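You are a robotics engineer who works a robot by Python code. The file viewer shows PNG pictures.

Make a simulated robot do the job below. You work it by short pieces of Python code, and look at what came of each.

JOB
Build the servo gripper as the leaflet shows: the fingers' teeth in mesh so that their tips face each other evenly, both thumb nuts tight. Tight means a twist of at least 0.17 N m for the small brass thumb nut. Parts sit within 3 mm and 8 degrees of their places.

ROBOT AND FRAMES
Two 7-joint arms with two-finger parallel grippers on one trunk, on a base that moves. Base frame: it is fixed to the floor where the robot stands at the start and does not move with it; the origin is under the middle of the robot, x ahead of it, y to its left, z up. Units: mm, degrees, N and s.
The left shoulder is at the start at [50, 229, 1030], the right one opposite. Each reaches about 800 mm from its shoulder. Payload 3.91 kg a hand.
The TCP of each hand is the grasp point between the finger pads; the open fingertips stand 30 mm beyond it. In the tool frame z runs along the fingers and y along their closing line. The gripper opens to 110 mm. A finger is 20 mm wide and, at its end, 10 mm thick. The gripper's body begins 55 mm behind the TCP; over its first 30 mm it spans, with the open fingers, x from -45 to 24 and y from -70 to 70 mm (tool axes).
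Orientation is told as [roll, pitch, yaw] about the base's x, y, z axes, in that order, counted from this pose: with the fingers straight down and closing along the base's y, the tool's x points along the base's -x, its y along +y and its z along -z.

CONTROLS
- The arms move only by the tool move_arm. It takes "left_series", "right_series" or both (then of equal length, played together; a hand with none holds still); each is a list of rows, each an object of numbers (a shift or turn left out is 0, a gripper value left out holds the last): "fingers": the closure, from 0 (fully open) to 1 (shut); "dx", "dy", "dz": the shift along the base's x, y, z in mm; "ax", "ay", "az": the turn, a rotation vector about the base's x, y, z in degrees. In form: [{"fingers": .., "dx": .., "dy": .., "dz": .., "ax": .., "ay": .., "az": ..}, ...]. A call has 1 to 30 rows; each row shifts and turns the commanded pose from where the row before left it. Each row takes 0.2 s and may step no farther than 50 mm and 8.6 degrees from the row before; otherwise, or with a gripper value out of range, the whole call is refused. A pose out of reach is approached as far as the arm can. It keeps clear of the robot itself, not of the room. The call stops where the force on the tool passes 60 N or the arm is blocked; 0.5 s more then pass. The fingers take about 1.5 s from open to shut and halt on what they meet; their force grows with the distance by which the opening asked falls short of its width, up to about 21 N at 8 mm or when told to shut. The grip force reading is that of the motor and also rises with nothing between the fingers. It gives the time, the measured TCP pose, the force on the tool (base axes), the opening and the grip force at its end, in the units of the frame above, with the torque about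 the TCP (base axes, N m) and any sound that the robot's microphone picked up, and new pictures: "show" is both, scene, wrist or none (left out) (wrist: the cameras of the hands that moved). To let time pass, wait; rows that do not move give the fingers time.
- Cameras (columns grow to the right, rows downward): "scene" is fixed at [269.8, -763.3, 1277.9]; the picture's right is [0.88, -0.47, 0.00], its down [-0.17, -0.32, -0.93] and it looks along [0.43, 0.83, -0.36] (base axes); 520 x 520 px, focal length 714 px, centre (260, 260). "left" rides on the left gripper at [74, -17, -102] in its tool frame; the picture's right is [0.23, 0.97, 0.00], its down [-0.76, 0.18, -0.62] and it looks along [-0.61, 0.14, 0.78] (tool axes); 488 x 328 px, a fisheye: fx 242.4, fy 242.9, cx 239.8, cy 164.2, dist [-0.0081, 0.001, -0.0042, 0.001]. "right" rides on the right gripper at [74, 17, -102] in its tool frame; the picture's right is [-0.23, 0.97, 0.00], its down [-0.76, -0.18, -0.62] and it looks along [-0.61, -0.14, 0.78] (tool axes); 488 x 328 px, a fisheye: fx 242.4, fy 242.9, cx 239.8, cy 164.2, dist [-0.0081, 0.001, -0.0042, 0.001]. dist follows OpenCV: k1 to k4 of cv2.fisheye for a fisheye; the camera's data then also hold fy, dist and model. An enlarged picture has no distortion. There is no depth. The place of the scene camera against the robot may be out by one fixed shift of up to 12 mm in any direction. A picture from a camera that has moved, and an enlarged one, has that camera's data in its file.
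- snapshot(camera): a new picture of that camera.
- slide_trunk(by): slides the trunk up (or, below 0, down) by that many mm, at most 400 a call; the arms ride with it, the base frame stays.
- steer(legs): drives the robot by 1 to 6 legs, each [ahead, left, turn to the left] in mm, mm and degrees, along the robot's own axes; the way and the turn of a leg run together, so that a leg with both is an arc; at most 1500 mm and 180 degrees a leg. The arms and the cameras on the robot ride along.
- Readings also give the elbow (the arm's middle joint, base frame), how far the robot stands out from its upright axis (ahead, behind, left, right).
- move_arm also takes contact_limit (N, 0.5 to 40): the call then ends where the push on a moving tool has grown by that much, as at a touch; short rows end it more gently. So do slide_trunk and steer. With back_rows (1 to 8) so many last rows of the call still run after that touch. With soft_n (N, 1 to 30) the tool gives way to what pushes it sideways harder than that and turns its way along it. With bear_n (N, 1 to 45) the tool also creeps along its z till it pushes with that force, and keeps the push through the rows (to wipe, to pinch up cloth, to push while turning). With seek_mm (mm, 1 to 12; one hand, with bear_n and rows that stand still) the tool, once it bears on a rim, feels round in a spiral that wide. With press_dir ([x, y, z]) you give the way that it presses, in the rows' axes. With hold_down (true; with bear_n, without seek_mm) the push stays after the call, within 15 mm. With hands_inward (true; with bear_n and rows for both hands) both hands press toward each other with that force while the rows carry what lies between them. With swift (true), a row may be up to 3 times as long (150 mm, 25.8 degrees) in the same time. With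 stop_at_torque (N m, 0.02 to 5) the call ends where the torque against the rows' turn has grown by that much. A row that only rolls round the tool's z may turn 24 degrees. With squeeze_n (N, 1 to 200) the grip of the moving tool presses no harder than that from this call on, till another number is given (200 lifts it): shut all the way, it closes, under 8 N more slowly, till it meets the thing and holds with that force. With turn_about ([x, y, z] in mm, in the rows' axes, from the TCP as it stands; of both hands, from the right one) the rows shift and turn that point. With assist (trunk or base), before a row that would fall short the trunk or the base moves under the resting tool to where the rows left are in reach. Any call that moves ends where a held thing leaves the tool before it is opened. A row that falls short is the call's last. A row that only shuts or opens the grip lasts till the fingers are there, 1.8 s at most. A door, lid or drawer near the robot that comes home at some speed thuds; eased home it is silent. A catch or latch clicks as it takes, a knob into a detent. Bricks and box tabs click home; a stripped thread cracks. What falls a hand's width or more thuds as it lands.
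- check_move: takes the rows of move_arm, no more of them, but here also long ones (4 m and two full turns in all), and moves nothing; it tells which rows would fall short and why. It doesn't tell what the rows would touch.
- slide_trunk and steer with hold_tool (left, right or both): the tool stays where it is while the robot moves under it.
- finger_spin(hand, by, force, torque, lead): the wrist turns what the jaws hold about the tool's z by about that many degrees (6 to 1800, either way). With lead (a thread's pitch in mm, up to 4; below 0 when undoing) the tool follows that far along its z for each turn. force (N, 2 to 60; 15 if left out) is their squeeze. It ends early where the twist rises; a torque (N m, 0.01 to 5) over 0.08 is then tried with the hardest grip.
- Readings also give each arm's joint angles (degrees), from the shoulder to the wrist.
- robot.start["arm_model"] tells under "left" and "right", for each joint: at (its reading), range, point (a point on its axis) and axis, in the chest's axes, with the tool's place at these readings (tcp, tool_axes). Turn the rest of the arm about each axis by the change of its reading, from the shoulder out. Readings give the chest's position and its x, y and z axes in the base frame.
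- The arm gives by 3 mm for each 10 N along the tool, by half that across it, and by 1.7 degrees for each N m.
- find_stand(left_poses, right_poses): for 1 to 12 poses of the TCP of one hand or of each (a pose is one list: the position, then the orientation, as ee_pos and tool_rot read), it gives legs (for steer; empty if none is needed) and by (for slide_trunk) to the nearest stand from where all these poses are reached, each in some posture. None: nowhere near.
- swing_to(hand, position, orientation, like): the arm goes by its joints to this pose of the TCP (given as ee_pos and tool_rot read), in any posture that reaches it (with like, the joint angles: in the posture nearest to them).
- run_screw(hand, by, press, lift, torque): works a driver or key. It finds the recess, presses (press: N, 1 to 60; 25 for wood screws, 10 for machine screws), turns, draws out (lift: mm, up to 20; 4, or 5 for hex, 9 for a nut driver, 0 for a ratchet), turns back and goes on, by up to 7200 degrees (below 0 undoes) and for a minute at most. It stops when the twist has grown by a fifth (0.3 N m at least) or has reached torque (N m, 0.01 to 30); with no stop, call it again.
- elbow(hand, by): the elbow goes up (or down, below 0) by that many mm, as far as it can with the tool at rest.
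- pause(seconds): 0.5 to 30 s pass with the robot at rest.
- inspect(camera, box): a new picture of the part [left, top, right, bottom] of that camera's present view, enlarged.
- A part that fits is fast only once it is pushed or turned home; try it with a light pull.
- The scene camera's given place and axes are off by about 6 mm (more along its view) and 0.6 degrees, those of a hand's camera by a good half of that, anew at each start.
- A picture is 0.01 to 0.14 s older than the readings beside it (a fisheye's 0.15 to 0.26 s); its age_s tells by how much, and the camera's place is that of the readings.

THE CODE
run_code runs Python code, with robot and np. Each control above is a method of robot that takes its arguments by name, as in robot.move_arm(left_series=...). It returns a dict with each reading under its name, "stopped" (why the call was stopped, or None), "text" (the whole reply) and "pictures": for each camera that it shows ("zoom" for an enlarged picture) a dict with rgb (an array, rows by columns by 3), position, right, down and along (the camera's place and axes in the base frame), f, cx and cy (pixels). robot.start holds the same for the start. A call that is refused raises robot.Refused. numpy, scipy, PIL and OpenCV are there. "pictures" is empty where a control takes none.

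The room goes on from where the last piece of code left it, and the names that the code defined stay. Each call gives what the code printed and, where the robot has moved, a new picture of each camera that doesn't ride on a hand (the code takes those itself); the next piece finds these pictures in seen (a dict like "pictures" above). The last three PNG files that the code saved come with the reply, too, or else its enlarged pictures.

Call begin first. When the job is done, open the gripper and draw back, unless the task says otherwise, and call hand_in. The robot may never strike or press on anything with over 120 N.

Request:
begin()

```text
The code runs in /workdir/runs/start0.
clock: 0.0
left_ee_pos: [298.2, 289.9, 1153.8]
left_tool_rot: [0.1, -0.1, 0.0]
left_contact_force: [-0.4, -0.5, 1.2]
left_ft_torque: [-0.02, -0.05, 0.02]
left_grip_width: 110.0
left_grip_force: 0.0
left_joint angles: [-3.7, 128.5, 43.8, 104.9, -39.9, 108.5, -139.4]
left_elbow: [76.3, 464.1, 1230.5]
right_ee_pos: [417.1, -10.6, 1125.1]
right_tool_rot: [-0.1, 0.0, 0.0]
right_contact_force: [-0.1, -0.5, 0.3]
right_ft_torque: [-0.01, 0.02, 0.04]
right_grip_width: 110.2
right_grip_force: 0.0
right_joint angles: [118.1, 9.5, -74.9, 73.3, -66.7, 115.2, -107.1]
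right_elbow: [318.3, -262.4, 1181.4]
trunk travel left (down, up): [-250.0, 253.0]
robot x, y, heading: [-0.0, 1.6, 0.2]
stands out: [461.0, 295.0, 537.0, 329.0]
chest position: [-0.8, 1.2, 1029.6]
chest axes: [[1.0, 0.0, 0.0], [0.0, 1.0, 0.0], [0.0, 0.0, 1.0]]
at 0 s; pictures: scene
```

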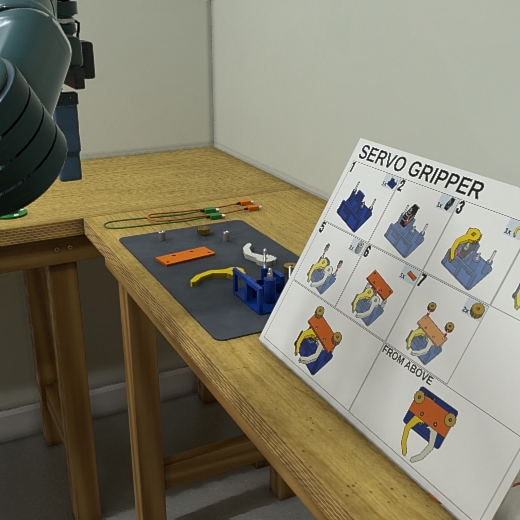

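```python
from PIL import Image
import cv2, os
def save(p,name):
    Image.fromarray(p['rgb'] if isinstance(p,dict) else p).save(name)
r=robot.inspect(camera='scene',box=[320,130,520,330]); save(r['pictures']['zoom'],'a.png'); print(r['text'])
r=robot.inspect(camera='scene',box=[270,230,490,450]); save(r['pictures']['zoom'],'b.png')
r=robot.inspect(camera='scene',box=[130,180,310,360]); save(r['pictures']['zoom'],'c.png')
print({k:v for k,v in r['pictures']['zoom'].items() if k!='rgb'}, r['pictures']['zoom']['rgb'].shape)
print(robot.start.keys()); print(robot.start['arm_model'])
```

```text
2.60 times; it has an f, cx and cy of its own
{'position': array([ 269.8, -763.3, 1277.9]), 'right': array([ 0.8849, -0.4658,  0.    ]), 'down': array([-0.1683, -0.3198, -0.9324]), 'along': array([ 0.4343,  0.8251, -0.3613]), 'f': 2063.7, 'cx': 375.6, 'cy': 231.1, 'age_s': 0.03} (520, 520, 3)
dict_keys(['stopped', 'text', 'clock', 'left_ee_pos', 'left_tool_rot', 'left_contact_force', 'left_ft_torque', 'left_grip_width', 'left_grip_force', 'left_joint angles', 'left_elbow', 'right_ee_pos', 'right_tool_rot', 'right_contact_force', 'right_ft_torque', 'right_grip_width', 'right_grip_force', 'right_joint angles', 'right_elbow', 'trunk travel left (down, up)', 'robot x, y, heading', 'stands out', 'chest position', 'chest axes', 'pictures', 'arm_model'])
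{'left': {'at': [-3.75, 128.5, 43.77, 104.91, -39.94, 108.45, -139.37], 'range': [[-66.0, 170.0], [-23.0, 147.0], [-147.0, 147.0], [2.0, 144.0], [-164.0, 164.0], [-115.0, 115.0], [-172.0, 172.0]], 'point': [[50.0, 164.6, 0.0], [50.0, 229.0, 0.0], [53.8, 301.8, 57.8], [77.7, 463.0, 202.4], [151.5, 416.6, 247.4], [298.4, 290.6, 312.0], [298.4, 290.6, 257.0]], 'axis': [[0.0, -1.0, 0.0], [0.9979, 0.0, -0.0654], [-0.0407, -0.7826, -0.6212], [0.6534, 0.4495, -0.6091], [-0.72, 0.6175, -0.3166], [0.6511, 0.759, -0.0001], [0.0, 0.0002, 1.0]], 'slides': [False, False, False, False, False, False, False], 'tcp': [298.4, 290.6, 122.0], 'tool_axes': [[-1.0, -0.0001, 0.0], [-0.0001, 1.0, -0.0002], [0.0, -0.0002, -1.0]]}, 'right': {'at': [118.14, 9.48, -74.9, 73.33, -66.69, 115.16, -107.1], 'range': [[-66.0, 170.0], [-23.0, 147.0], [-147.0, 147.0], [2.0, 144.0], [-164.0, 164.0], [-115.0, 115.0], [-172.0, 172.0]], 'point': [[50.0, -164.6, 0.0], [50.0, -229.0, 0.0], [130.9, -244.3, 43.3], [320.0, -261.0, 150.3], [362.1, -186.6, 198.3], [416.4, -10.1, 285.1], [416.4, -10.1, 230.1]], 'axis': [[0.0, -1.0, 0.0], [0.4717, 0.0, -0.8818], [0.8697, -0.1647, 0.4652], [-0.4932, -0.2569, 0.8311], [0.2661, 0.865, 0.4253], [-0.9558, 0.2941, -0.0002], [0.0003, 0.0001, -1.0]], 'slides': [False, False, False, False, False, False, False], 'tcp': [416.4, -10.1, 95.1], 'tool_axes': [[-1.0, 0.0001, -0.0003], [0.0001, 1.0, 0.0001], [0.0003, 0.0001, -1.0]]}}
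at 0 s; pictures: a.png, b.png, c.png
```

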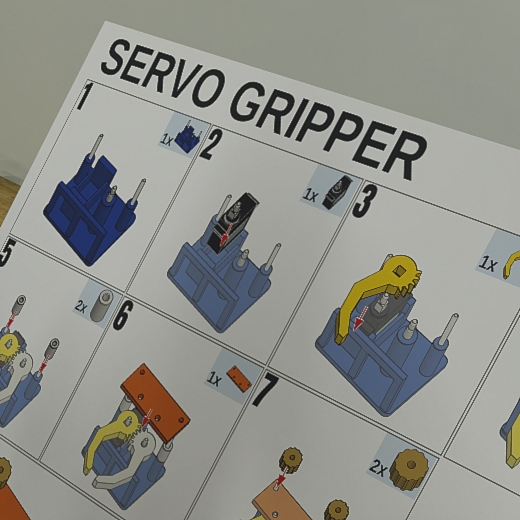

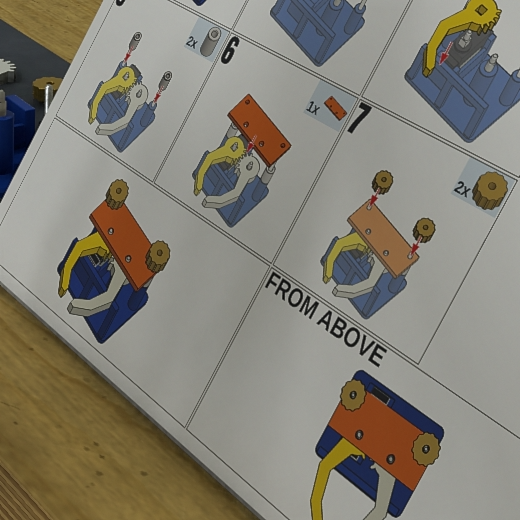

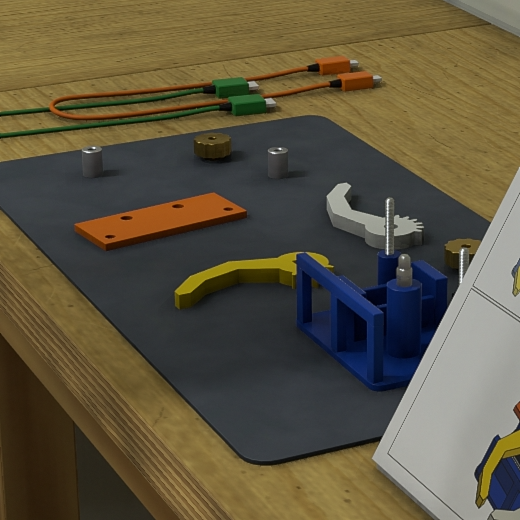

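```python
r=robot.snapshot(camera='left'); pl=r['pictures']['left']; save(pl,'a.png')
r=robot.snapshot(camera='right'); pr=r['pictures']['right']; save(pr,'b.png')
for p in (pl,pr): print({k:v for k,v in p.items() if k!='rgb'})
r=robot.inspect(camera='scene',box=[370,360,490,480]); save(r['pictures']['zoom'],'c.png')
```

```text
{'position': array([ 225. ,  273.5, 1253.4]), 'right': array([-2.278e-01,  9.737e-01, -2.000e-04]), 'down': array([0.7603, 0.1781, 0.6248]), 'along': array([ 0.6084,  0.1422, -0.7808]), 'f': 242.4, 'cx': 239.8, 'cy': 164.2, 'fy': 242.9, 'dist': array([-0.0081,  0.001 , -0.0042,  0.001 ]), 'model': 'fisheye', 'age_s': 0.219}
{'position': array([ 343.8,    6.1, 1226.6]), 'right': array([0.2258, 0.9742, 0.0013]), 'down': array([ 0.7626, -0.1776,  0.622 ]), 'along': array([ 0.6061, -0.1394, -0.783 ]), 'f': 242.4, 'cx': 239.8, 'cy': 164.2, 'fy': 242.9, 'dist': array([-0.0081,  0.001 , -0.0042,  0.001 ]), 'model': 'fisheye', 'age_s': 0.176}
at 0 s; pictures: a.png, b.png, c.png
```

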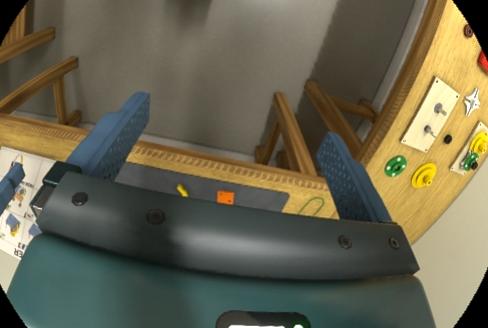

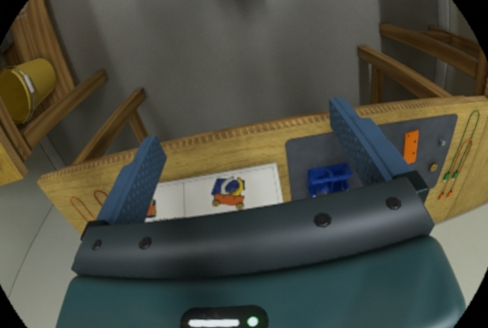

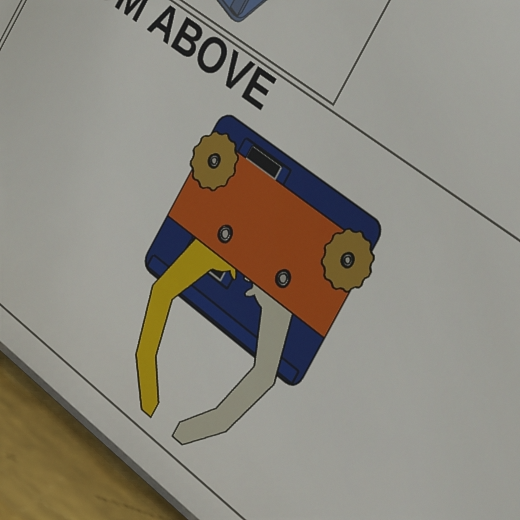

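```python
from scipy.spatial.transform import Rotation as Rot
def ray(p,u,v):
    if p.get('model')=='fisheye':
        K=np.array([[p['f'],0,p['cx']],[0,p['fy'],p['cy']],[0,0,1.]])
        x,y=cv2.fisheye.undistortPoints(np.array([[[u,v]]],float),K,np.array(p['dist'],float))[0,0]
    else:
        x=(u-p['cx'])/p['f']; y=(v-p['cy'])/p.get('fy',p['f'])
    d=x*np.array(p['right'])+y*np.array(p['down'])+np.array(p['along'])
    return np.array(p['position'],float), d/np.linalg.norm(d)
def proj(p,P):
    P=np.atleast_2d(np.array(P,float))-np.array(p['position'])
    c=np.stack([P@np.array(p['right']),P@np.array(p['down']),P@np.array(p['along'])],1)
    if p.get('model')=='fisheye':
        r=np.hypot(c[:,0],c[:,1]); th=np.arctan2(r,c[:,2]); k=p['dist']
        td=th*(1+k[0]*th**2+k[1]*th**4+k[2]*th**6+k[3]*th**8)
        s=td/np.maximum(r,1e-9)
        return np.stack([p['f']*c[:,0]*s+p['cx'],p['fy']*c[:,1]*s+p['cy']],1)
    return np.stack([p['f']*c[:,0]/c[:,2]+p['cx'],p.get('fy',p['f'])*c[:,1]/c[:,2]+p['cy']],1)
def onz(p,u,v,z):
    o,d=ray(p,u,v); return o+d*(z-o[2])/d[2]
def tri(obs):
    A=np.zeros((3,3));b=np.zeros(3);rs=[]
    for p,u,v in obs:
        o,d=ray(p,u,v);M=np.eye(3)-np.outer(d,d);A+=M;b+=M@o;rs.append((o,M))
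    X=np.linalg.solve(A,b)
    return X,[round(float(np.linalg.norm(M@(X-o))),2) for o,M in rs]
np.set_printoptions(precision=2,suppress=True)
ps=robot.start['pictures']['scene']
print(tri([(ps,185,255),(pr,411,146)]))
print(tri([(ps,217,339),(pr,287,141)]))
print(tri([(ps,121,238),(pr,457,115)]))
print(tri([(ps,121,238),(pl,289,194)]))
X=tri([(ps,217,339),(pr,287,141)])[0]
for uv in [(260,340),(205,231),(227,236),(162,237),(260,256),(215,275),(260,300),(440,500),(240,222)]:
    print(uv,onz(ps,*uv,X[2]))
r=robot.inspect(camera='right',box=[260,90,488,240]); save(r['pictures']['zoom'],'a.png')
r=robot.inspect(camera='right',box=[100,120,300,240]); save(r['pictures']['zoom'],'b.png')
```

```text
(array([702.18, 352.79, 822.93]), [5.01, 5.01])
(array([624.1 ,  40.12, 820.52]), [2.07, 2.07])
(array([632.63, 503.96, 820.72]), [3.61, 3.61])
(array([632.25, 499.47, 821.96]), [3.11, 3.11])
(260, 340) [677.81  11.84 820.52]
(205, 231) [797.25 472.55 820.52]
(227, 236) [822.96 425.11 820.52]
(162, 237) [709.28 478.33 820.52]
(260, 256) [828.87 298.84 820.52]
(215, 275) [720.14 254.7  820.52]
(260, 300) [739.75 129.52 820.52]
(440, 500) [ 677.12 -356.3   820.52]
(240, 222) [883.87 491.55 820.52]
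at 0 s; pictures: a.png, b.png
```

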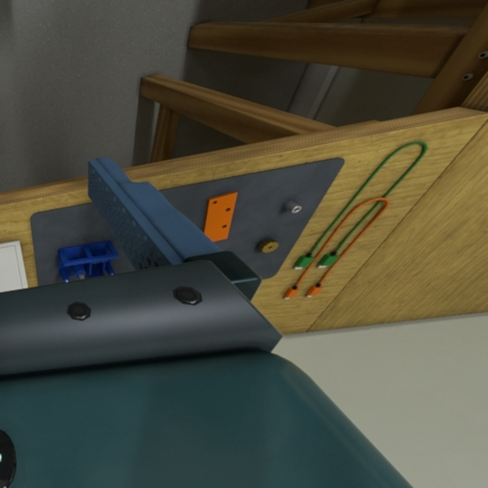

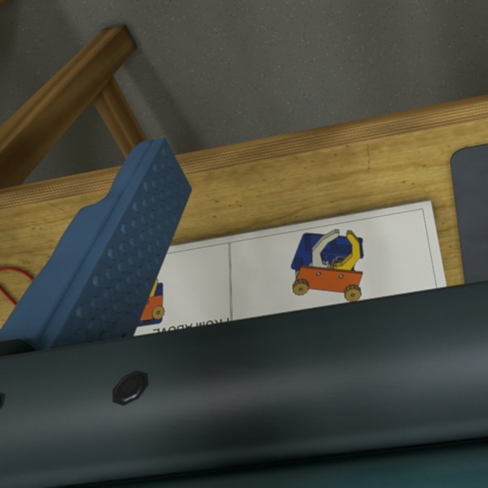

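```python
R0=np.diag([-1.,1,-1])
def Rof(rpy): return Rot.from_euler('xyz',rpy,degrees=True).as_matrix()@R0
def rpyof(R): return Rot.from_matrix(R@R0).as_euler('xyz',degrees=True)
S=dict(robot.start)
def upd(r):
    for k,v in r.items():
        if k not in('pictures','text'): S[k]=v
    return r
def pose(h): return np.array(S[h+'_ee_pos'],float),Rof(S[h+'_tool_rot'])
def st(h):
    print(h,'t',S['clock'],'pos',S[h+'_ee_pos'],'rot',S[h+'_tool_rot'],'F',S[h+'_contact_force'],'T',S[h+'_ft_torque'],'w',S[h+'_grip_width'],'gf',S[h+'_grip_force'],'stop',S['stopped'])
def rows_to(h,pos=None,rpy=None,step=40,astep=7,fingers=None,R=None):
    p,Rc=pose(h)
    d=np.zeros(3) if pos is None else np.array(pos,float)-p
    if rpy is not None: R=Rof(rpy)
    rv=np.zeros(3) if R is None else Rot.from_matrix(R@Rc.T).as_rotvec(degrees=True)
    n=int(max(1,np.ceil(np.linalg.norm(d)/step),np.ceil(np.linalg.norm(rv)/astep)))
    row=dict(dx=d[0]/n,dy=d[1]/n,dz=d[2]/n,ax=rv[0]/n,ay=rv[1]/n,az=rv[2]/n)
    row={k:float(v) for k,v in row.items()}
    if fingers is not None: row['fingers']=float(fingers)
    return [dict(row) for _ in range(n)]
def mv(h,rows,**kw):
    return upd(robot.move_arm(**{h+'_series':rows},**kw))
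def go(h,pos=None,rpy=None,step=40,astep=7,fingers=None,R=None,quiet=False,**kw):
    rows=rows_to(h,pos,rpy,step,astep,fingers,R)
    while rows:
        r=mv(h,rows[:30],**kw); rows=rows[30:]
        if r['stopped']: break
    if not quiet: st(h)
    return r
def chk(h,pos=None,rpy=None):
    r=robot.check_move(**{h+'_series':rows_to(h,pos,rpy)}); print(r['text']); return r
def snap(c,name=None):
    p=robot.snapshot(camera=c)['pictures'][c]
    if name: save(p,name)
    return p
def zoom(c,box,name=None):
    p=robot.inspect(camera=c,box=[int(round(b)) for b in box])['pictures']['zoom']
    if name: save(p,name)
    return p
for uv in [(355,165),(420,40),(445,0),(330,175)]: print(onz(pl,*uv,820))
chk('right',[440,-200,1130],[0,-30,0])
chk('left',[560,290,1130],[0,0,0])
```

```text
[499.76 632.48 820.  ]
[159.63 639.36 820.  ]
[ 37.5  670.24 820.  ]
[544.91 579.83 820.  ]
every row is in reach
left hand would fall short: row 7 (row 7: joint 2, 6 at its end (1 is at the shoulder); short by 38.0 mm and 0.0 degrees; another posture of the arm reaches the last pose; with assist the robot looks for a place from which the rows are in reach)
at 0 s; pictures: scene
```

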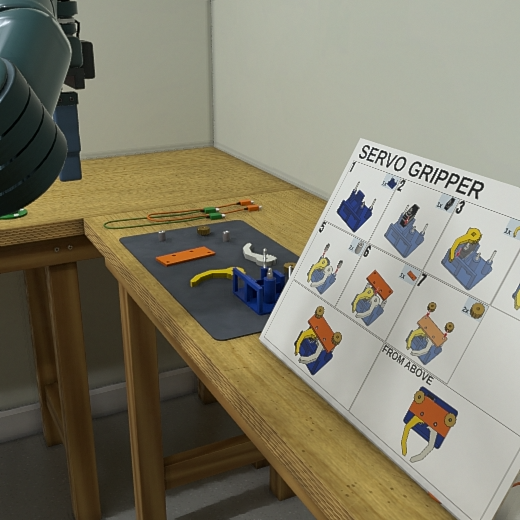

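```python
go('right',[470,-220,1110],[0,-35,0])
p=snap('right','a.png')
```

```text
right t 1.7 pos [467.0, -219.6, 1109.0] rot [0.2, -34.8, 0.2] F [0.1, 0.0, 0.6] T [0.0, 0.01, 0.0] w 110.2 gf 0.0 stop None
at 2 s; pictures: scene, a.png
```

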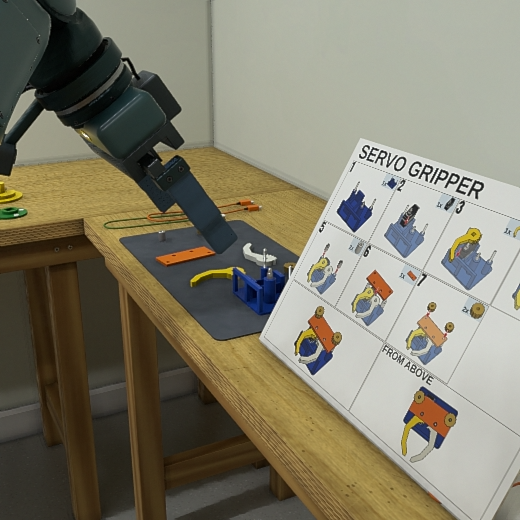

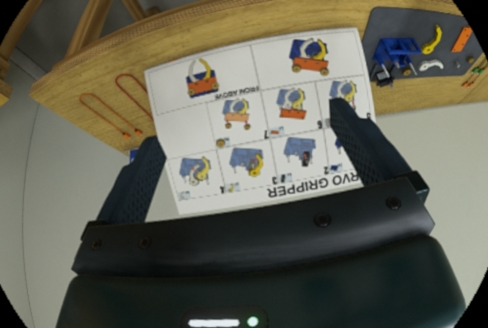

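```python
def zs(c,box,name,scale=2,rot=True):
    p=zoom(c,box); im=p['rgb']
    if rot: im=im[::-1,::-1]
    im=cv2.resize(np.ascontiguousarray(im),None,fx=scale,fy=scale,interpolation=cv2.INTER_CUBIC)
    save(im,name); return p
zs('right',[160,135,230,205],'a.png')
zs('right',[212,130,282,200],'b.png')
zs('right',[165,45,240,120],'c.png')
```

```text
at 2 s; pictures: a.png, b.png, c.png
```

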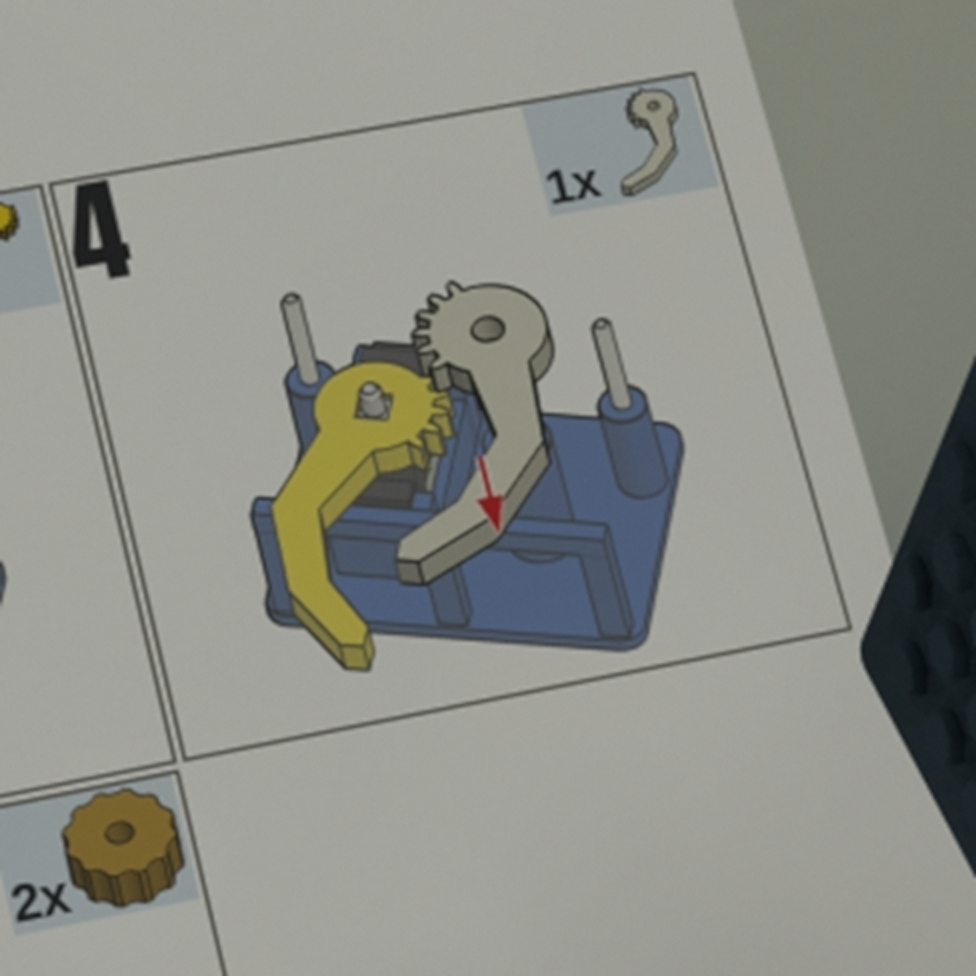

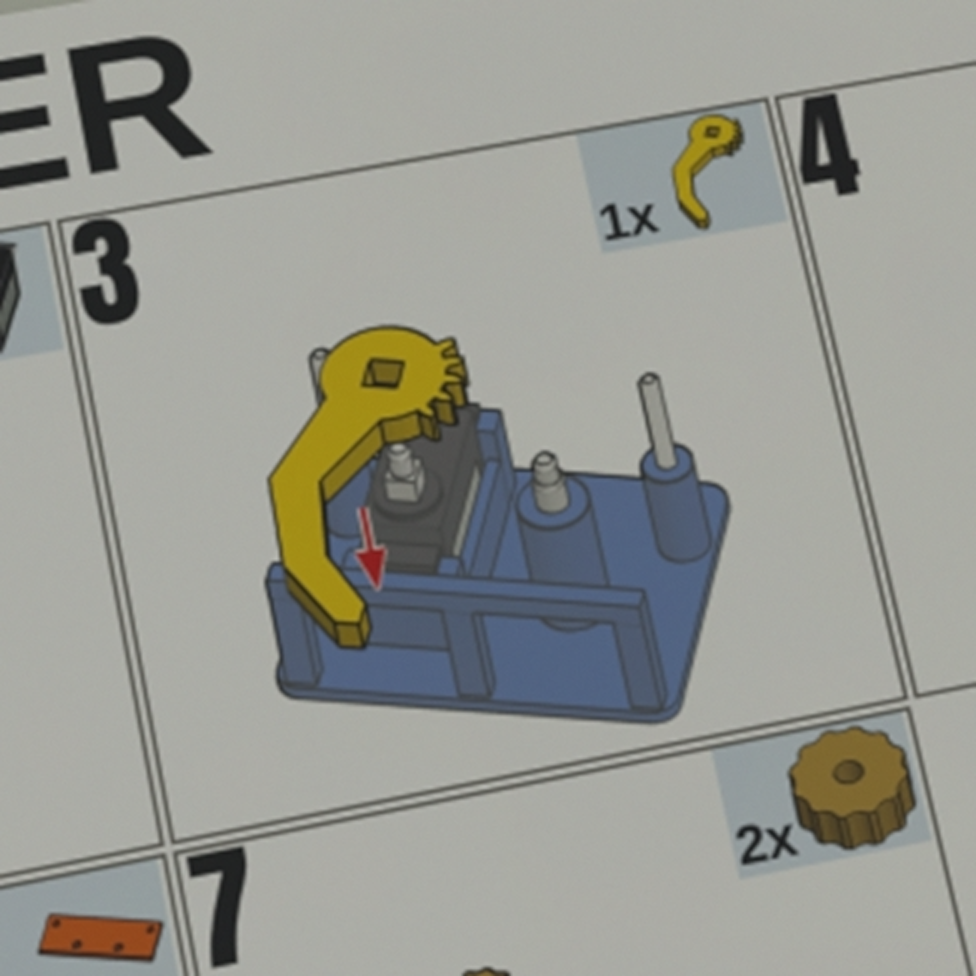

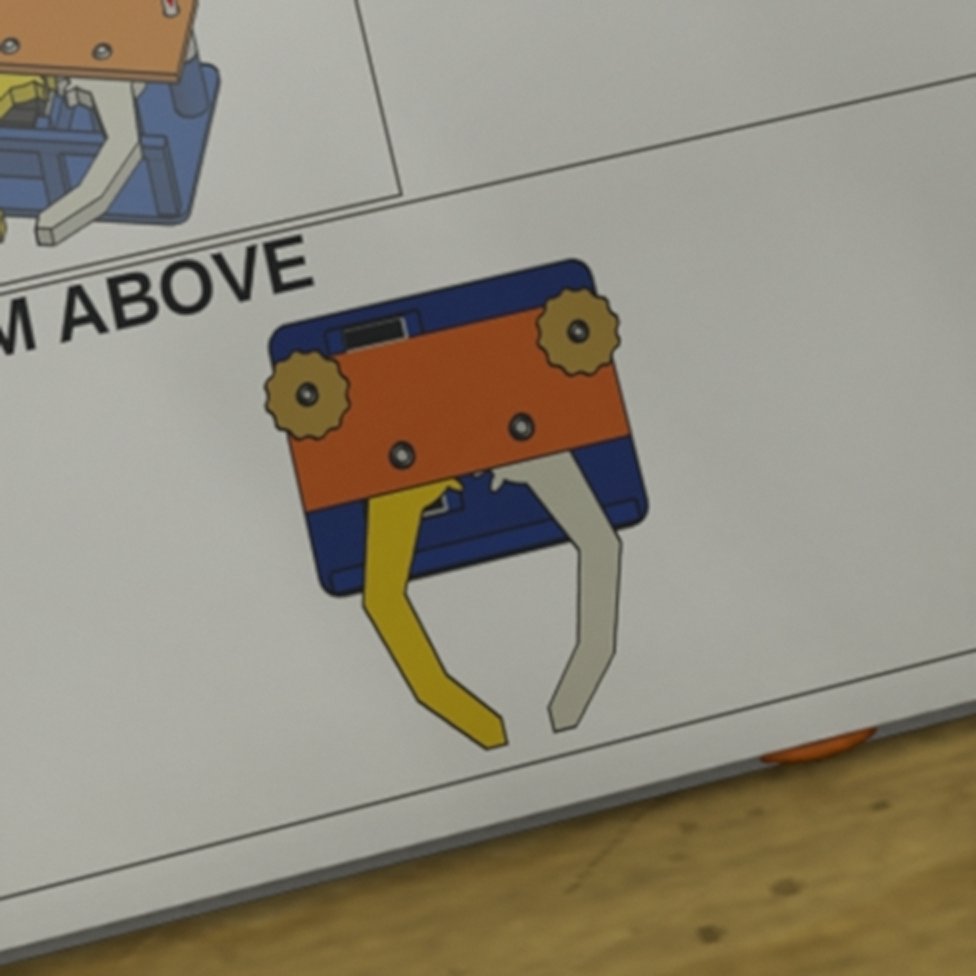

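```python
zs('right',[265,120,335,190],'a.png')
zs('right',[275,25,345,95],'b.png')
zs('right',[365,10,475,120],'c.png')
```

```text
at 2 s; pictures: a.png, b.png, c.png
```

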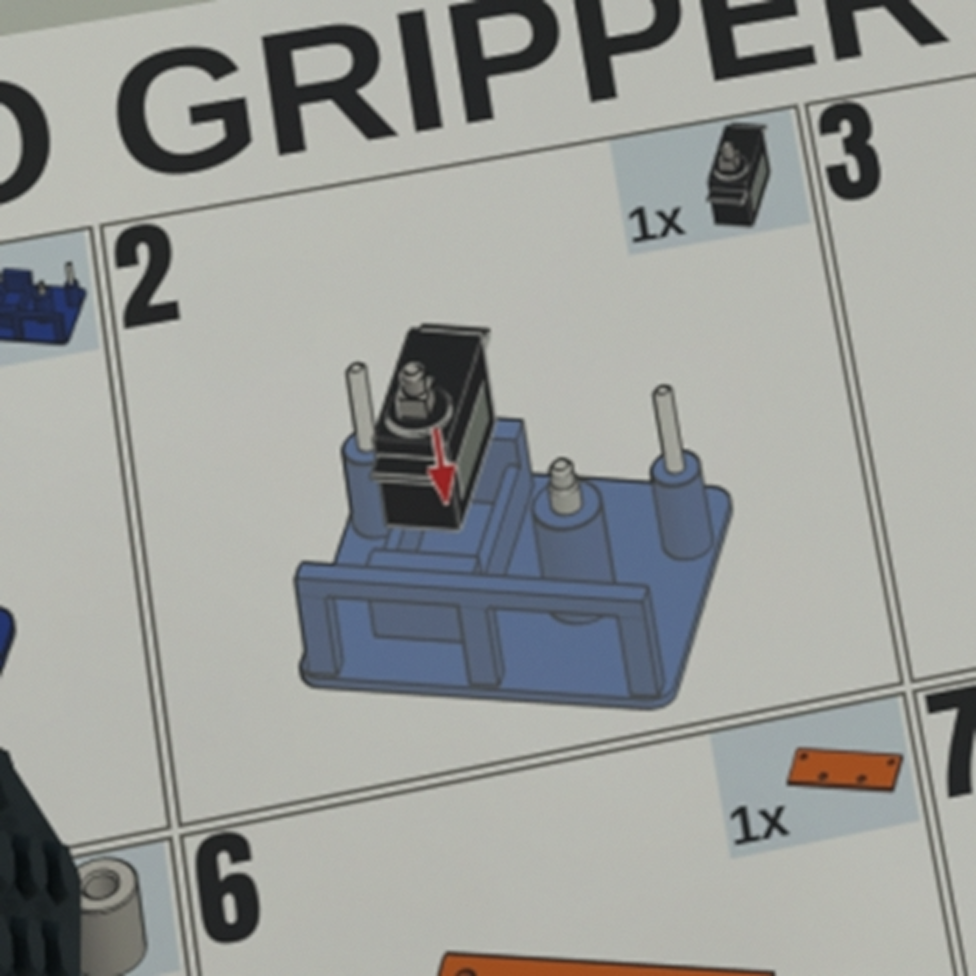

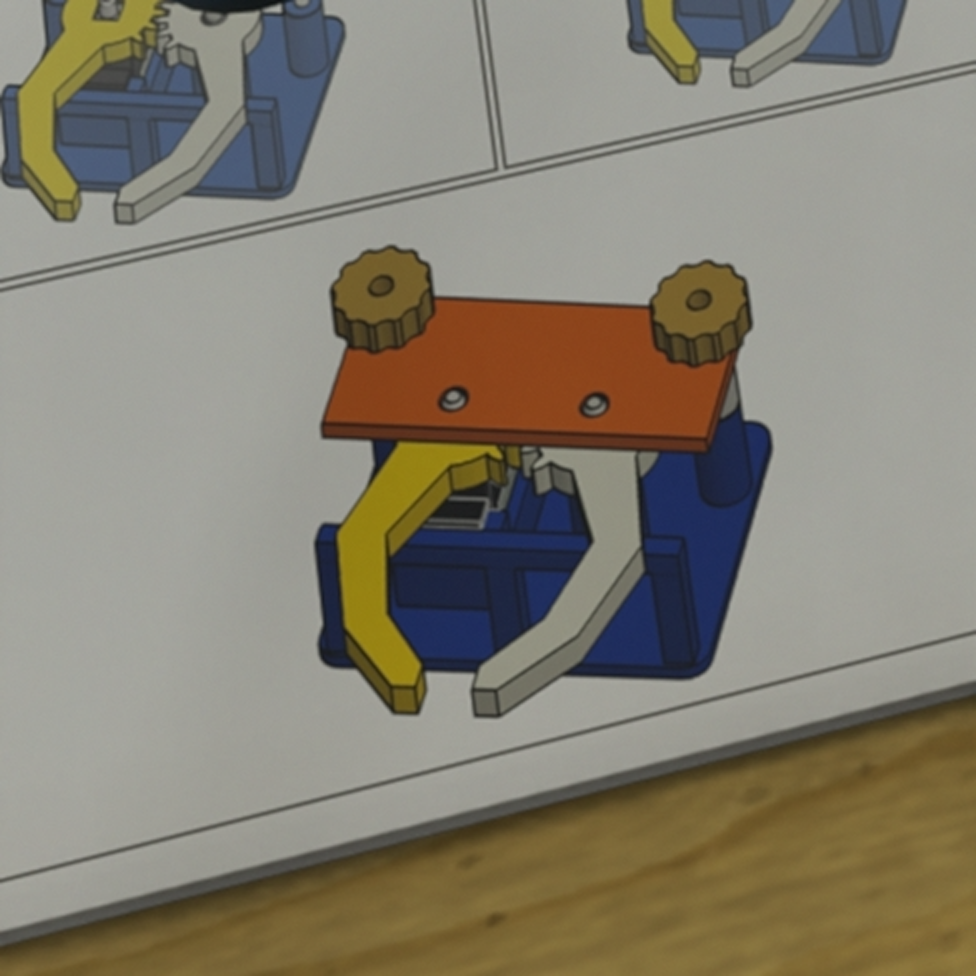

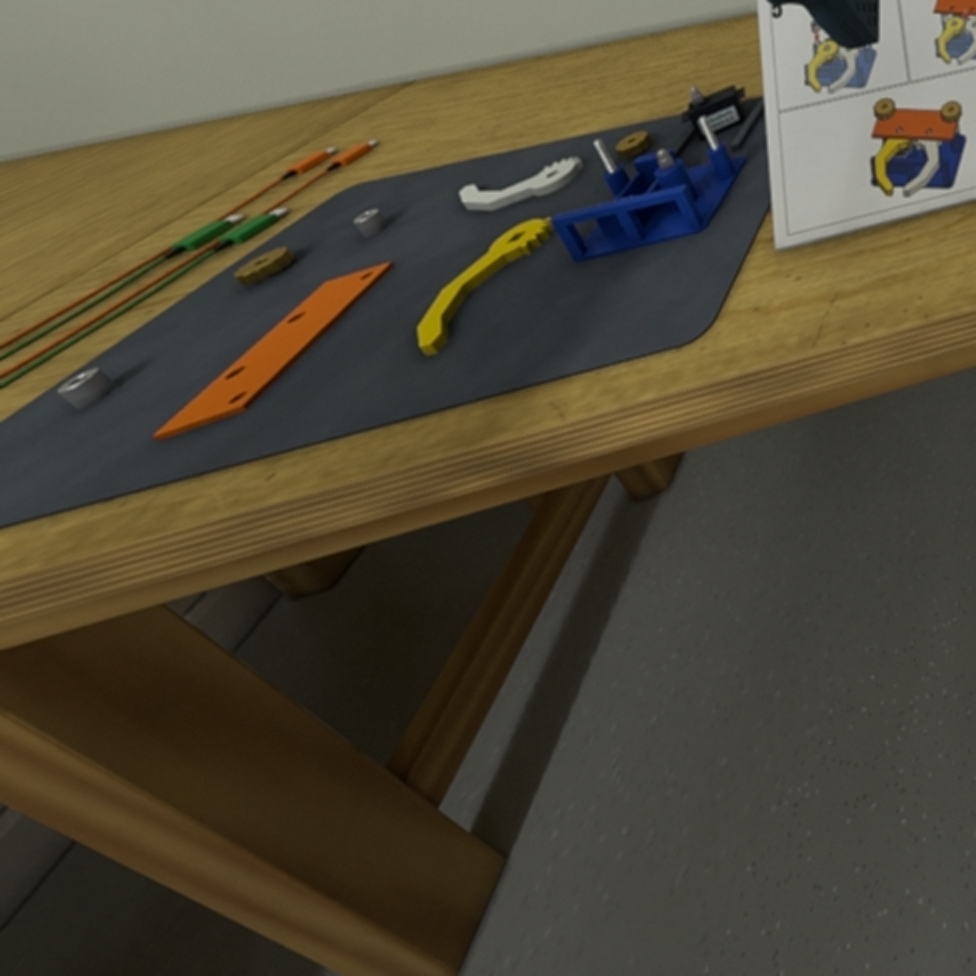

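```python
LP=[[710,480,845,0,0,0],[800,475,845,0,0,0],[860,90,860,0,0,0],[740,130,880,0,0,0],[830,300,845,0,0,0],[740,130,1000,0,0,0],[860,90,980,0,0,0],[700,350,845,0,0,90]]
r=robot.find_stand(left_poses=LP); print(r['text'])
r=robot.find_stand(right_poses=LP); print(r['text'])
r=robot.find_stand(left_poses=LP,right_poses=[[690,110,860,0,-60,0],[660,100,920,0,-45,0]]); print(r['text'])
print(S['stands out'])
```

```text
legs: [[375.0, 0.0, 0.0]]
by: 0.0
legs: [[375.0, 375.0, 0.0]]
by: 0.0
legs: [[300.0, 0.0, 0.0], [0.0, 0.0, -15.0]]
by: 0.0
[493.0, 295.0, 537.0, 523.0]
at 2 s; pictures: scene
```

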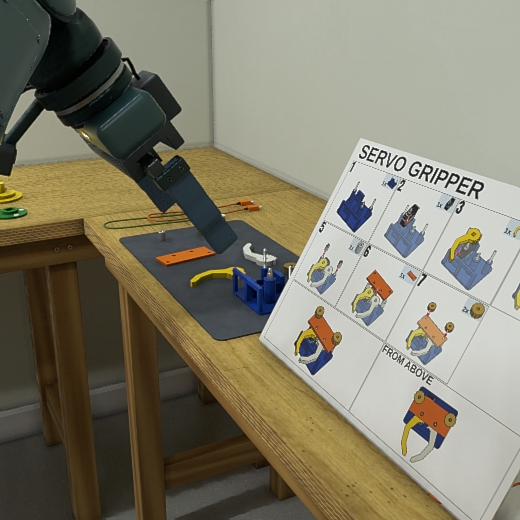

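```python
go('right',[300,-150,1130],[0,-10,0])
r=upd(robot.slide_trunk(by=70)); st('right')
r=upd(robot.steer(legs=[[320,50,0]])); print(r['text'])
snap('left','a.png'); snap('right','b.png')
```

```text
right t 3.3 pos [300.2, -149.6, 1130.2] rot [-0.4, -10.4, 0.1] F [0.4, 0.5, 0.3] T [0.0, 0.06, 0.03] w 110.2 gf 0.0 stop None
right t 4.7 pos [301.8, -149.5, 1201.6] rot [-0.3, -10.3, 0.1] F [0.0, -0.6, 0.1] T [0.02, 0.0, -0.01] w 110.2 gf 0.0 stop None
clock: 7.2
left_ee_pos: [619.5, 339.8, 1222.2]
left_tool_rot: [0.1, -0.1, -0.1]
left_contact_force: [-1.1, 0.3, -0.6]
left_ft_torque: [0.0, 0.01, -0.01]
left_grip_width: 110.0
left_grip_force: 0.1
left_joint angles: [-3.6, 128.6, 43.6, 104.9, -39.9, 108.4, -139.4]
left_elbow: [398.0, 512.7, 1301.3]
right_ee_pos: [621.5, -99.6, 1200.5]
right_tool_rot: [-0.5, -10.3, 0.0]
right_contact_force: [0.0, 0.3, -0.2]
right_ft_torque: [-0.03, -0.01, 0.03]
right_grip_width: 110.2
right_grip_force: 0.0
right_joint angles: [139.0, 42.6, -85.2, 113.2, -50.5, 105.8, -102.7]
right_elbow: [524.9, -376.3, 1285.3]
trunk travel left (down, up): [-320.0, 183.0]
robot x, y, heading: [319.1, 48.0, 0.0]
stands out: [346.0, 295.0, 537.0, 485.0]
chest position: [319.7, 49.8, 1100.5]
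chest axes: [[1.0, -0.0015, -0.0002], [0.0015, 1.0, 0.0], [0.0002, 0.0, 1.0]]
at 7 s; pictures: scene, a.png, b.png
```

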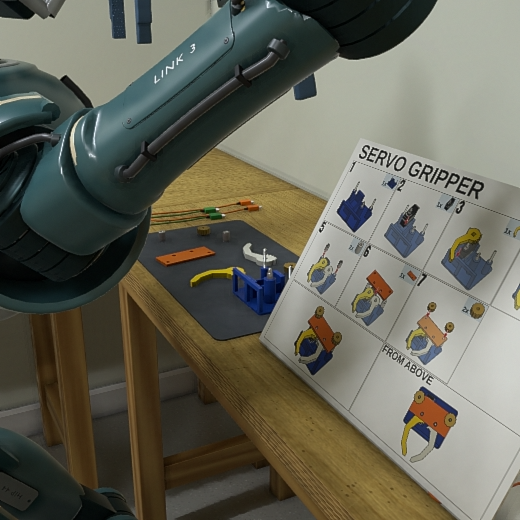

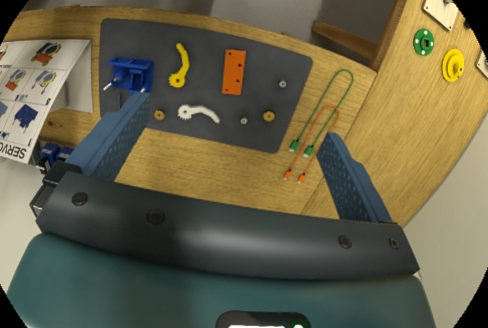

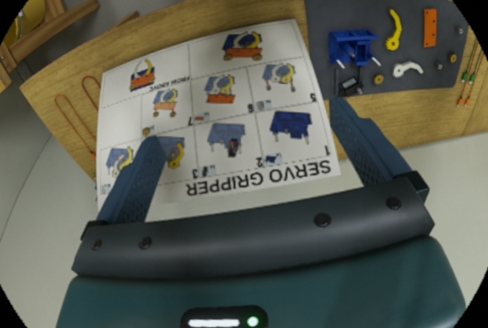

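```python
pl=snap('left'); pr=snap('right')
print('top corner',tri([(ps,360,138),(pr,363,186)]))
print('bottom corner',tri([(ps,260,339),(pr,294,19)]))
go('left',[720,240,1030],[0,0,0])
print(S['left_joint angles'],S['left_elbow'])
V=[]
p=snap('left','a.png'); V.append(p)
```

```text
top corner (array([ 865.01,   58.12, 1077.5 ]), [4.55, 4.55])
bottom corner (array([672.25,   7.56, 824.6 ]), [3.0, 3.0])
left t 8.8 pos [719.7, 240.1, 1027.6] rot [0.2, 0.0, -0.1] F [-0.6, -0.4, 0.8] T [0.02, 0.02, 0.01] w 110.0 gf 0.0 stop None
[-39.9, 139.3, 50.6, 112.8, -56.9, 76.0, -125.2] [538.7, 466.7, 1282.6]
at 9 s; pictures: scene, a.png
```

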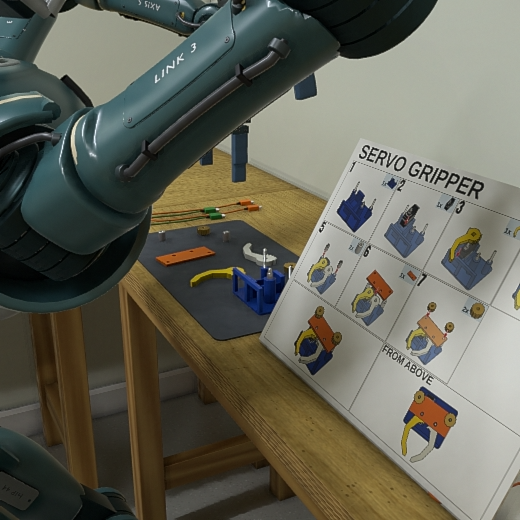

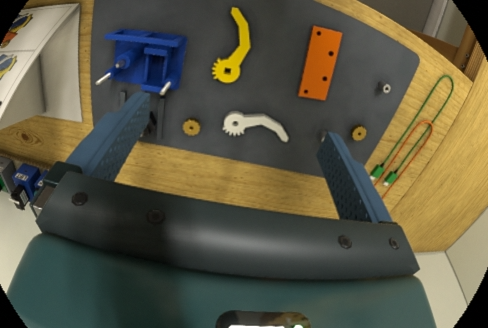

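```python
o,d=ray(ps,360,138); print(o+d*(7.5-o[1])/d[1])
go('left',[790,160,980],[0,0,0])
print(S['left_joint angles'],S['left_elbow'])
p=snap('left','a.png'); V.append(p)
def zat(c,P,half,name=None,scale=2,p=None,rot=False):
    p=p or snap(c)
    u,v=proj(p,P)[0]
    H,W=p['rgb'].shape[:2]
    u=min(max(u,half),W-half); v=min(max(v,half),H-half)
    z=zoom(c,[u-half,v-half,u+half,v+half])
    if name:
        im=z['rgb']
        if scale!=1: im=cv2.resize(im,None,fx=scale,fy=scale,interpolation=cv2.INTER_CUBIC)
        save(im,name)
    return z
z1=zat('left',[750,120,845],55,'b.png')
z2=zat('left',[840,110,835],55,'c.png')
```

```text
[ 825.23    7.5  1086.69]
left t 9.8 pos [777.2, 175.7, 988.8] rot [-0.4, -0.1, 0.2] F [1.3, 0.9, 0.1] T [0.0, -0.01, 0.0] w 110.0 gf 0.1 stop None
[-66.2, 146.8, 73.3, 99.0, -70.7, 83.7, -117.7] [623.6, 434.1, 1203.5]
at 10 s; pictures: scene, a.png, b.png, c.png
```

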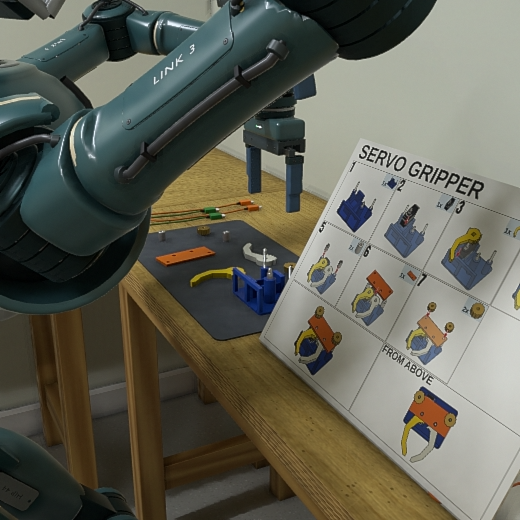

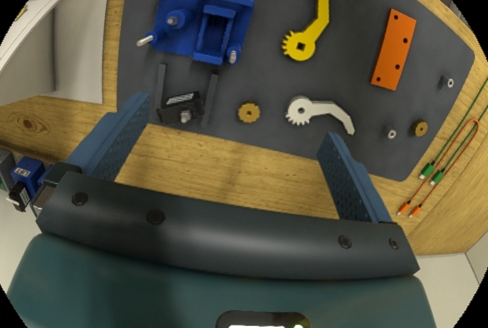

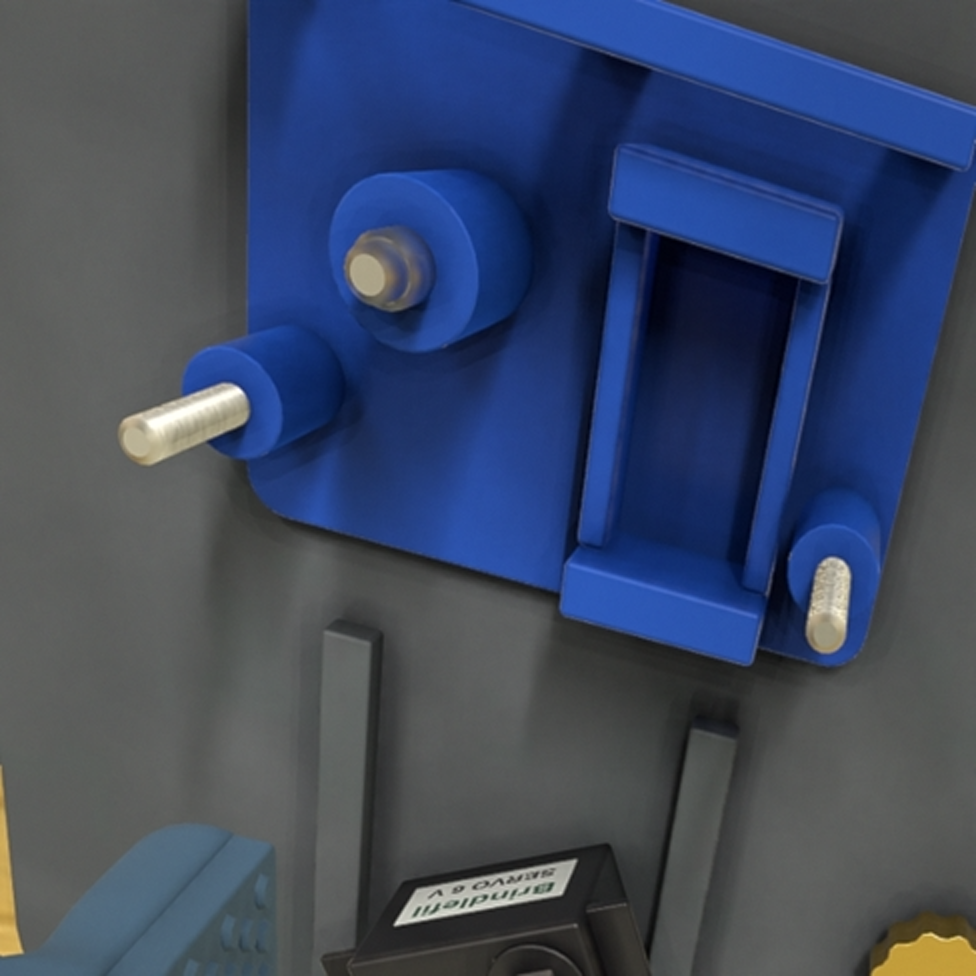

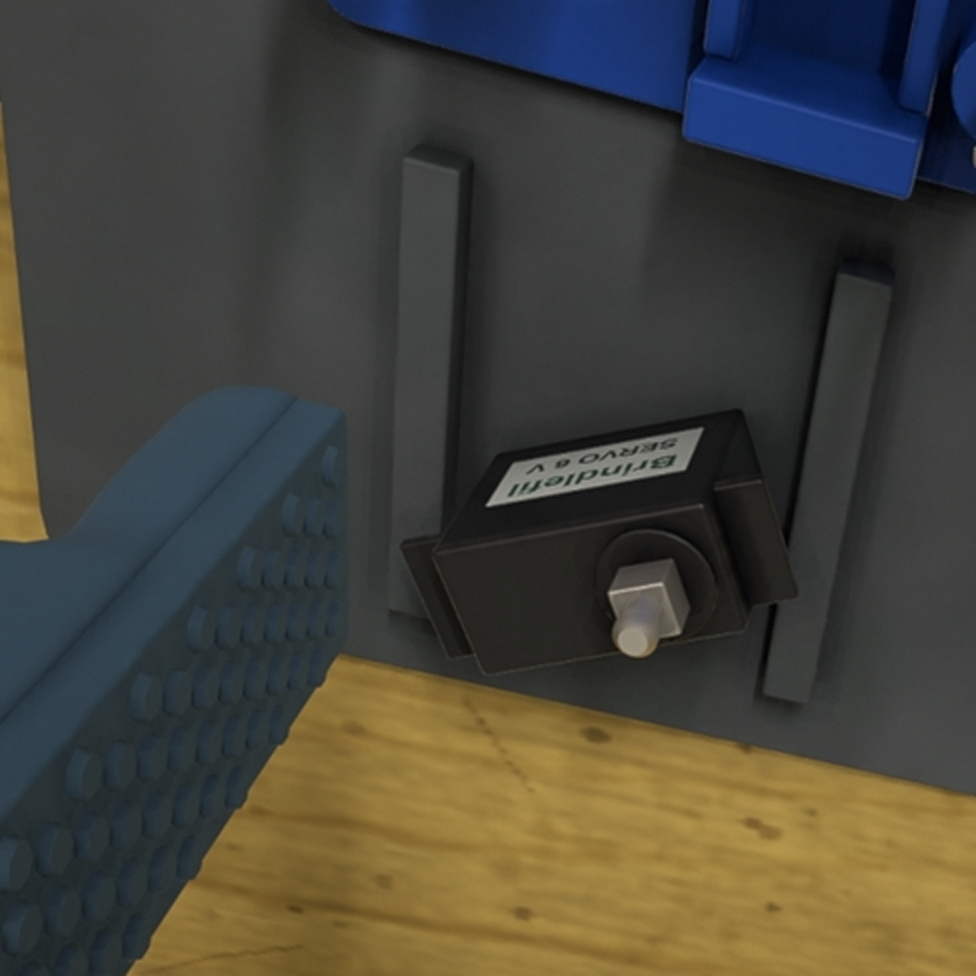

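```python
from scipy.optimize import least_squares
AM=robot.start['arm_model']
def fk(h,q,chest=None,pts=False):
    m=AM[h]; R=np.eye(3); t=np.zeros(3); P=[]
    for i in range(7):
        a=np.array(m['axis'][i]); a/=np.linalg.norm(a); p=np.array(m['point'][i])
        P.append(R@p+t)
        Ri=Rot.from_rotvec(a*np.radians(q[i]-m['at'][i])).as_matrix()
        t=t+R@(p-Ri@p); R=R@Ri
    c=np.array(S['chest position'] if chest is None else chest); A=np.array(S['chest axes']).T
    pos=A@(R@np.array(m['tcp'])+t)+c; Rt=A@R@np.array(m['tool_axes']).T
    if pts: return pos,Rt,np.array(P)@A.T+c
    return pos,Rt
for h in('left','right'):
    p,R=fk(h,S[h+'_joint angles']); print(p,rpyof(R),S[h+'_ee_pos'],S[h+'_tool_rot'])
def ik(h,pos,rpy,q0,chest=None,w=0.02,R=None):
    rg=np.array(AM[h]['range']); Rt=Rof(rpy) if R is None else R
    mid=rg.mean(1); half=(rg[:,1]-rg[:,0])/2
    def f(q):
        p,R=fk(h,q,chest)
        return np.r_[p-pos,Rot.from_matrix(R@Rt.T).as_rotvec(degrees=True)*3,((q-mid)/half)**4*w*10]
    s=least_squares(f,np.clip(q0,rg[:,0]+1,rg[:,1]-1),bounds=(rg[:,0],rg[:,1]))
    e=np.linalg.norm(s.fun[:6]); mg=np.minimum(s.x-rg[:,0],rg[:,1]-s.x)
    return s.x,e,mg.min()
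rng=np.random.default_rng(0)
def allik(h,pos,rpy,n=25,chest=None):
    rg=np.array(AM[h]['range']); out=[]
    for i in range(n):
        q,e,m=ik(h,np.array(pos,float),rpy,rng.uniform(rg[:,0],rg[:,1]),chest,w=0.1)
        if e<1 and not any(np.abs(q-o[0]).max()<15 for o in out): out.append((q,e,m))
    for q,e,m in sorted(out,key=lambda o:-o[2]): print(q.round(0),round(m,1),fk(h,q,chest,True)[2][3].round(0))
for P in ([750,140,880,0,0,0],[850,120,850,0,0,70]):
    print(P); allik('left',P[:3],P[3:],15)
```

```text
[778.4  176.1  987.29] [-0.41 -0.02  0.34] [777.2, 175.7, 988.8] [-0.4, -0.1, 0.2]
[ 621.58 -100.23 1199.87] [ -0.39 -10.36  -0.02] [621.4, -99.6, 1200.8] [-0.5, -10.3, 0.0]
[750, 140, 880, 0, 0, 0]
[  96.   30. -102.  105.  -87.   80. -106.] 35.2 [ 648.  418. 1122.]
[  95.   30. -101.  105.   92.  -81.   74.] 34.2 [ 648.  419. 1117.]
[850, 120, 850, 0, 0, 70]
[  90.   18. -100.   75.  -88.   80.  -53.] 35.2 [ 672.  357. 1092.]
[ 88.  18. -98.  75.  90. -81. 127.] 33.7 [ 672.  358. 1085.]
at 10 s; pictures: none, as the robot has not moved
```

```python
go('left',[560,400,1200],[0,0,0])
q0=np.array(S['left_joint angles']); print(q0)
q1,e,m=ik('left',np.array([600,400,1150.]),[0,0,0],[110,40,-100,110,-70,100,-110],w=0.1); print(q1,e,m)
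for s in np.linspace(0,1,9):
    p,R,P=fk('left',q0+(q1-q0)*s,pts=True); print(p.round(0),R[:,2],P[3].round(0))
```

```text
left t 12.5 pos [563.8, 400.5, 1200.8] rot [0.0, 0.2, -0.2] F [0.7, -0.7, 0.9] T [-0.03, 0.01, 0.0] w 110.0 gf 0.0 stop None
[  17.3  117.8   27.3  113.   -42.6  115.3 -143.2]
[ 170.     73.54 -128.71  116.99  -53.67  115.   -135.35] 6.829634281763746 2.8421709430404007e-13
[ 564.  401. 1200.] [-0. -0. -1.] [ 344.  549. 1249.]
[ 551.  433. 1182.] [ 0.04 -0.13 -0.99] [ 317.  565. 1207.]
[ 550.  447. 1159.] [ 0.06 -0.25 -0.97] [ 313.  577. 1163.]
[ 560.  446. 1138.] [ 0.05 -0.34 -0.94] [ 329.  585. 1128.]
[ 576.  432. 1125.] [ 0.03 -0.37 -0.93] [ 357.  589. 1110.]
[ 592.  412. 1122.] [-0.   -0.35 -0.94] [ 387.  589. 1111.]
[ 603.  396. 1127.] [-0.02 -0.27 -0.96] [ 409.  586. 1131.]
[ 608.  389. 1136.] [-0.01 -0.14 -0.99] [ 416.  580. 1163.]
[ 604.  396. 1148.] [ 0.01 -0.01 -1.  ] [ 403.  572. 1197.]
at 12 s; pictures: scene
```

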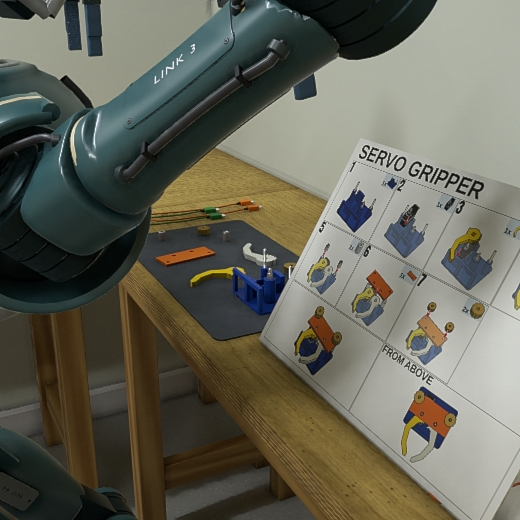

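```python
q1,e,m=ik('left',np.array([680,350,1050.]),[0,0,0],[110,40,-100,110,-70,100,-110],w=0.1); print(q1,e,m)
for s in np.linspace(0,1,9):
    p,R,P=fk('left',q0+(q1-q0)*s,pts=True); print(p.round(0),R[:,2],P[3].round(0))
r=upd(robot.swing_to(hand='left',position=[680,350,1050],orientation=[0,0,0],like=[float(x) for x in q1])); st('left'); print(S['left_joint angles'])
```

```text
[ 128.06   69.07 -105.44  118.53  -68.55  101.42 -130.1 ] 0.0038050138639720292 13.575605649590187
[ 564.  401. 1200.] [-0. -0. -1.] [ 344.  549. 1249.]
[ 566.  430. 1174.] [ 0.03 -0.11 -0.99] [ 328.  566. 1209.]
[ 575.  444. 1143.] [ 0.04 -0.21 -0.98] [ 329.  578. 1170.]
[ 592.  441. 1113.] [ 0.04 -0.29 -0.96] [ 345.  586. 1137.]
[ 614.  425. 1088.] [ 0.02 -0.33 -0.94] [ 372.  590. 1115.]
[ 636.  401. 1070.] [-0.   -0.32 -0.95] [ 404.  588. 1108.]
[ 654.  376. 1059.] [-0.02 -0.26 -0.97] [ 436.  583. 1116.]
[ 669.  356. 1052.] [-0.02 -0.15 -0.99] [ 462.  574. 1139.]
[ 680.  350. 1050.] [ 0. -0. -1.] [ 477.  562. 1173.]
left t 16.8 pos [679.5, 350.8, 1050.0] rot [-0.1, -0.2, -0.1] F [-0.4, 0.5, -0.9] T [-0.05, -0.02, -0.02] w 110.0 gf 0.1 stop None
[129.0, 69.1, -106.8, 118.5, -68.6, 100.8, -130.6]
at 17 s; pictures: scene
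```

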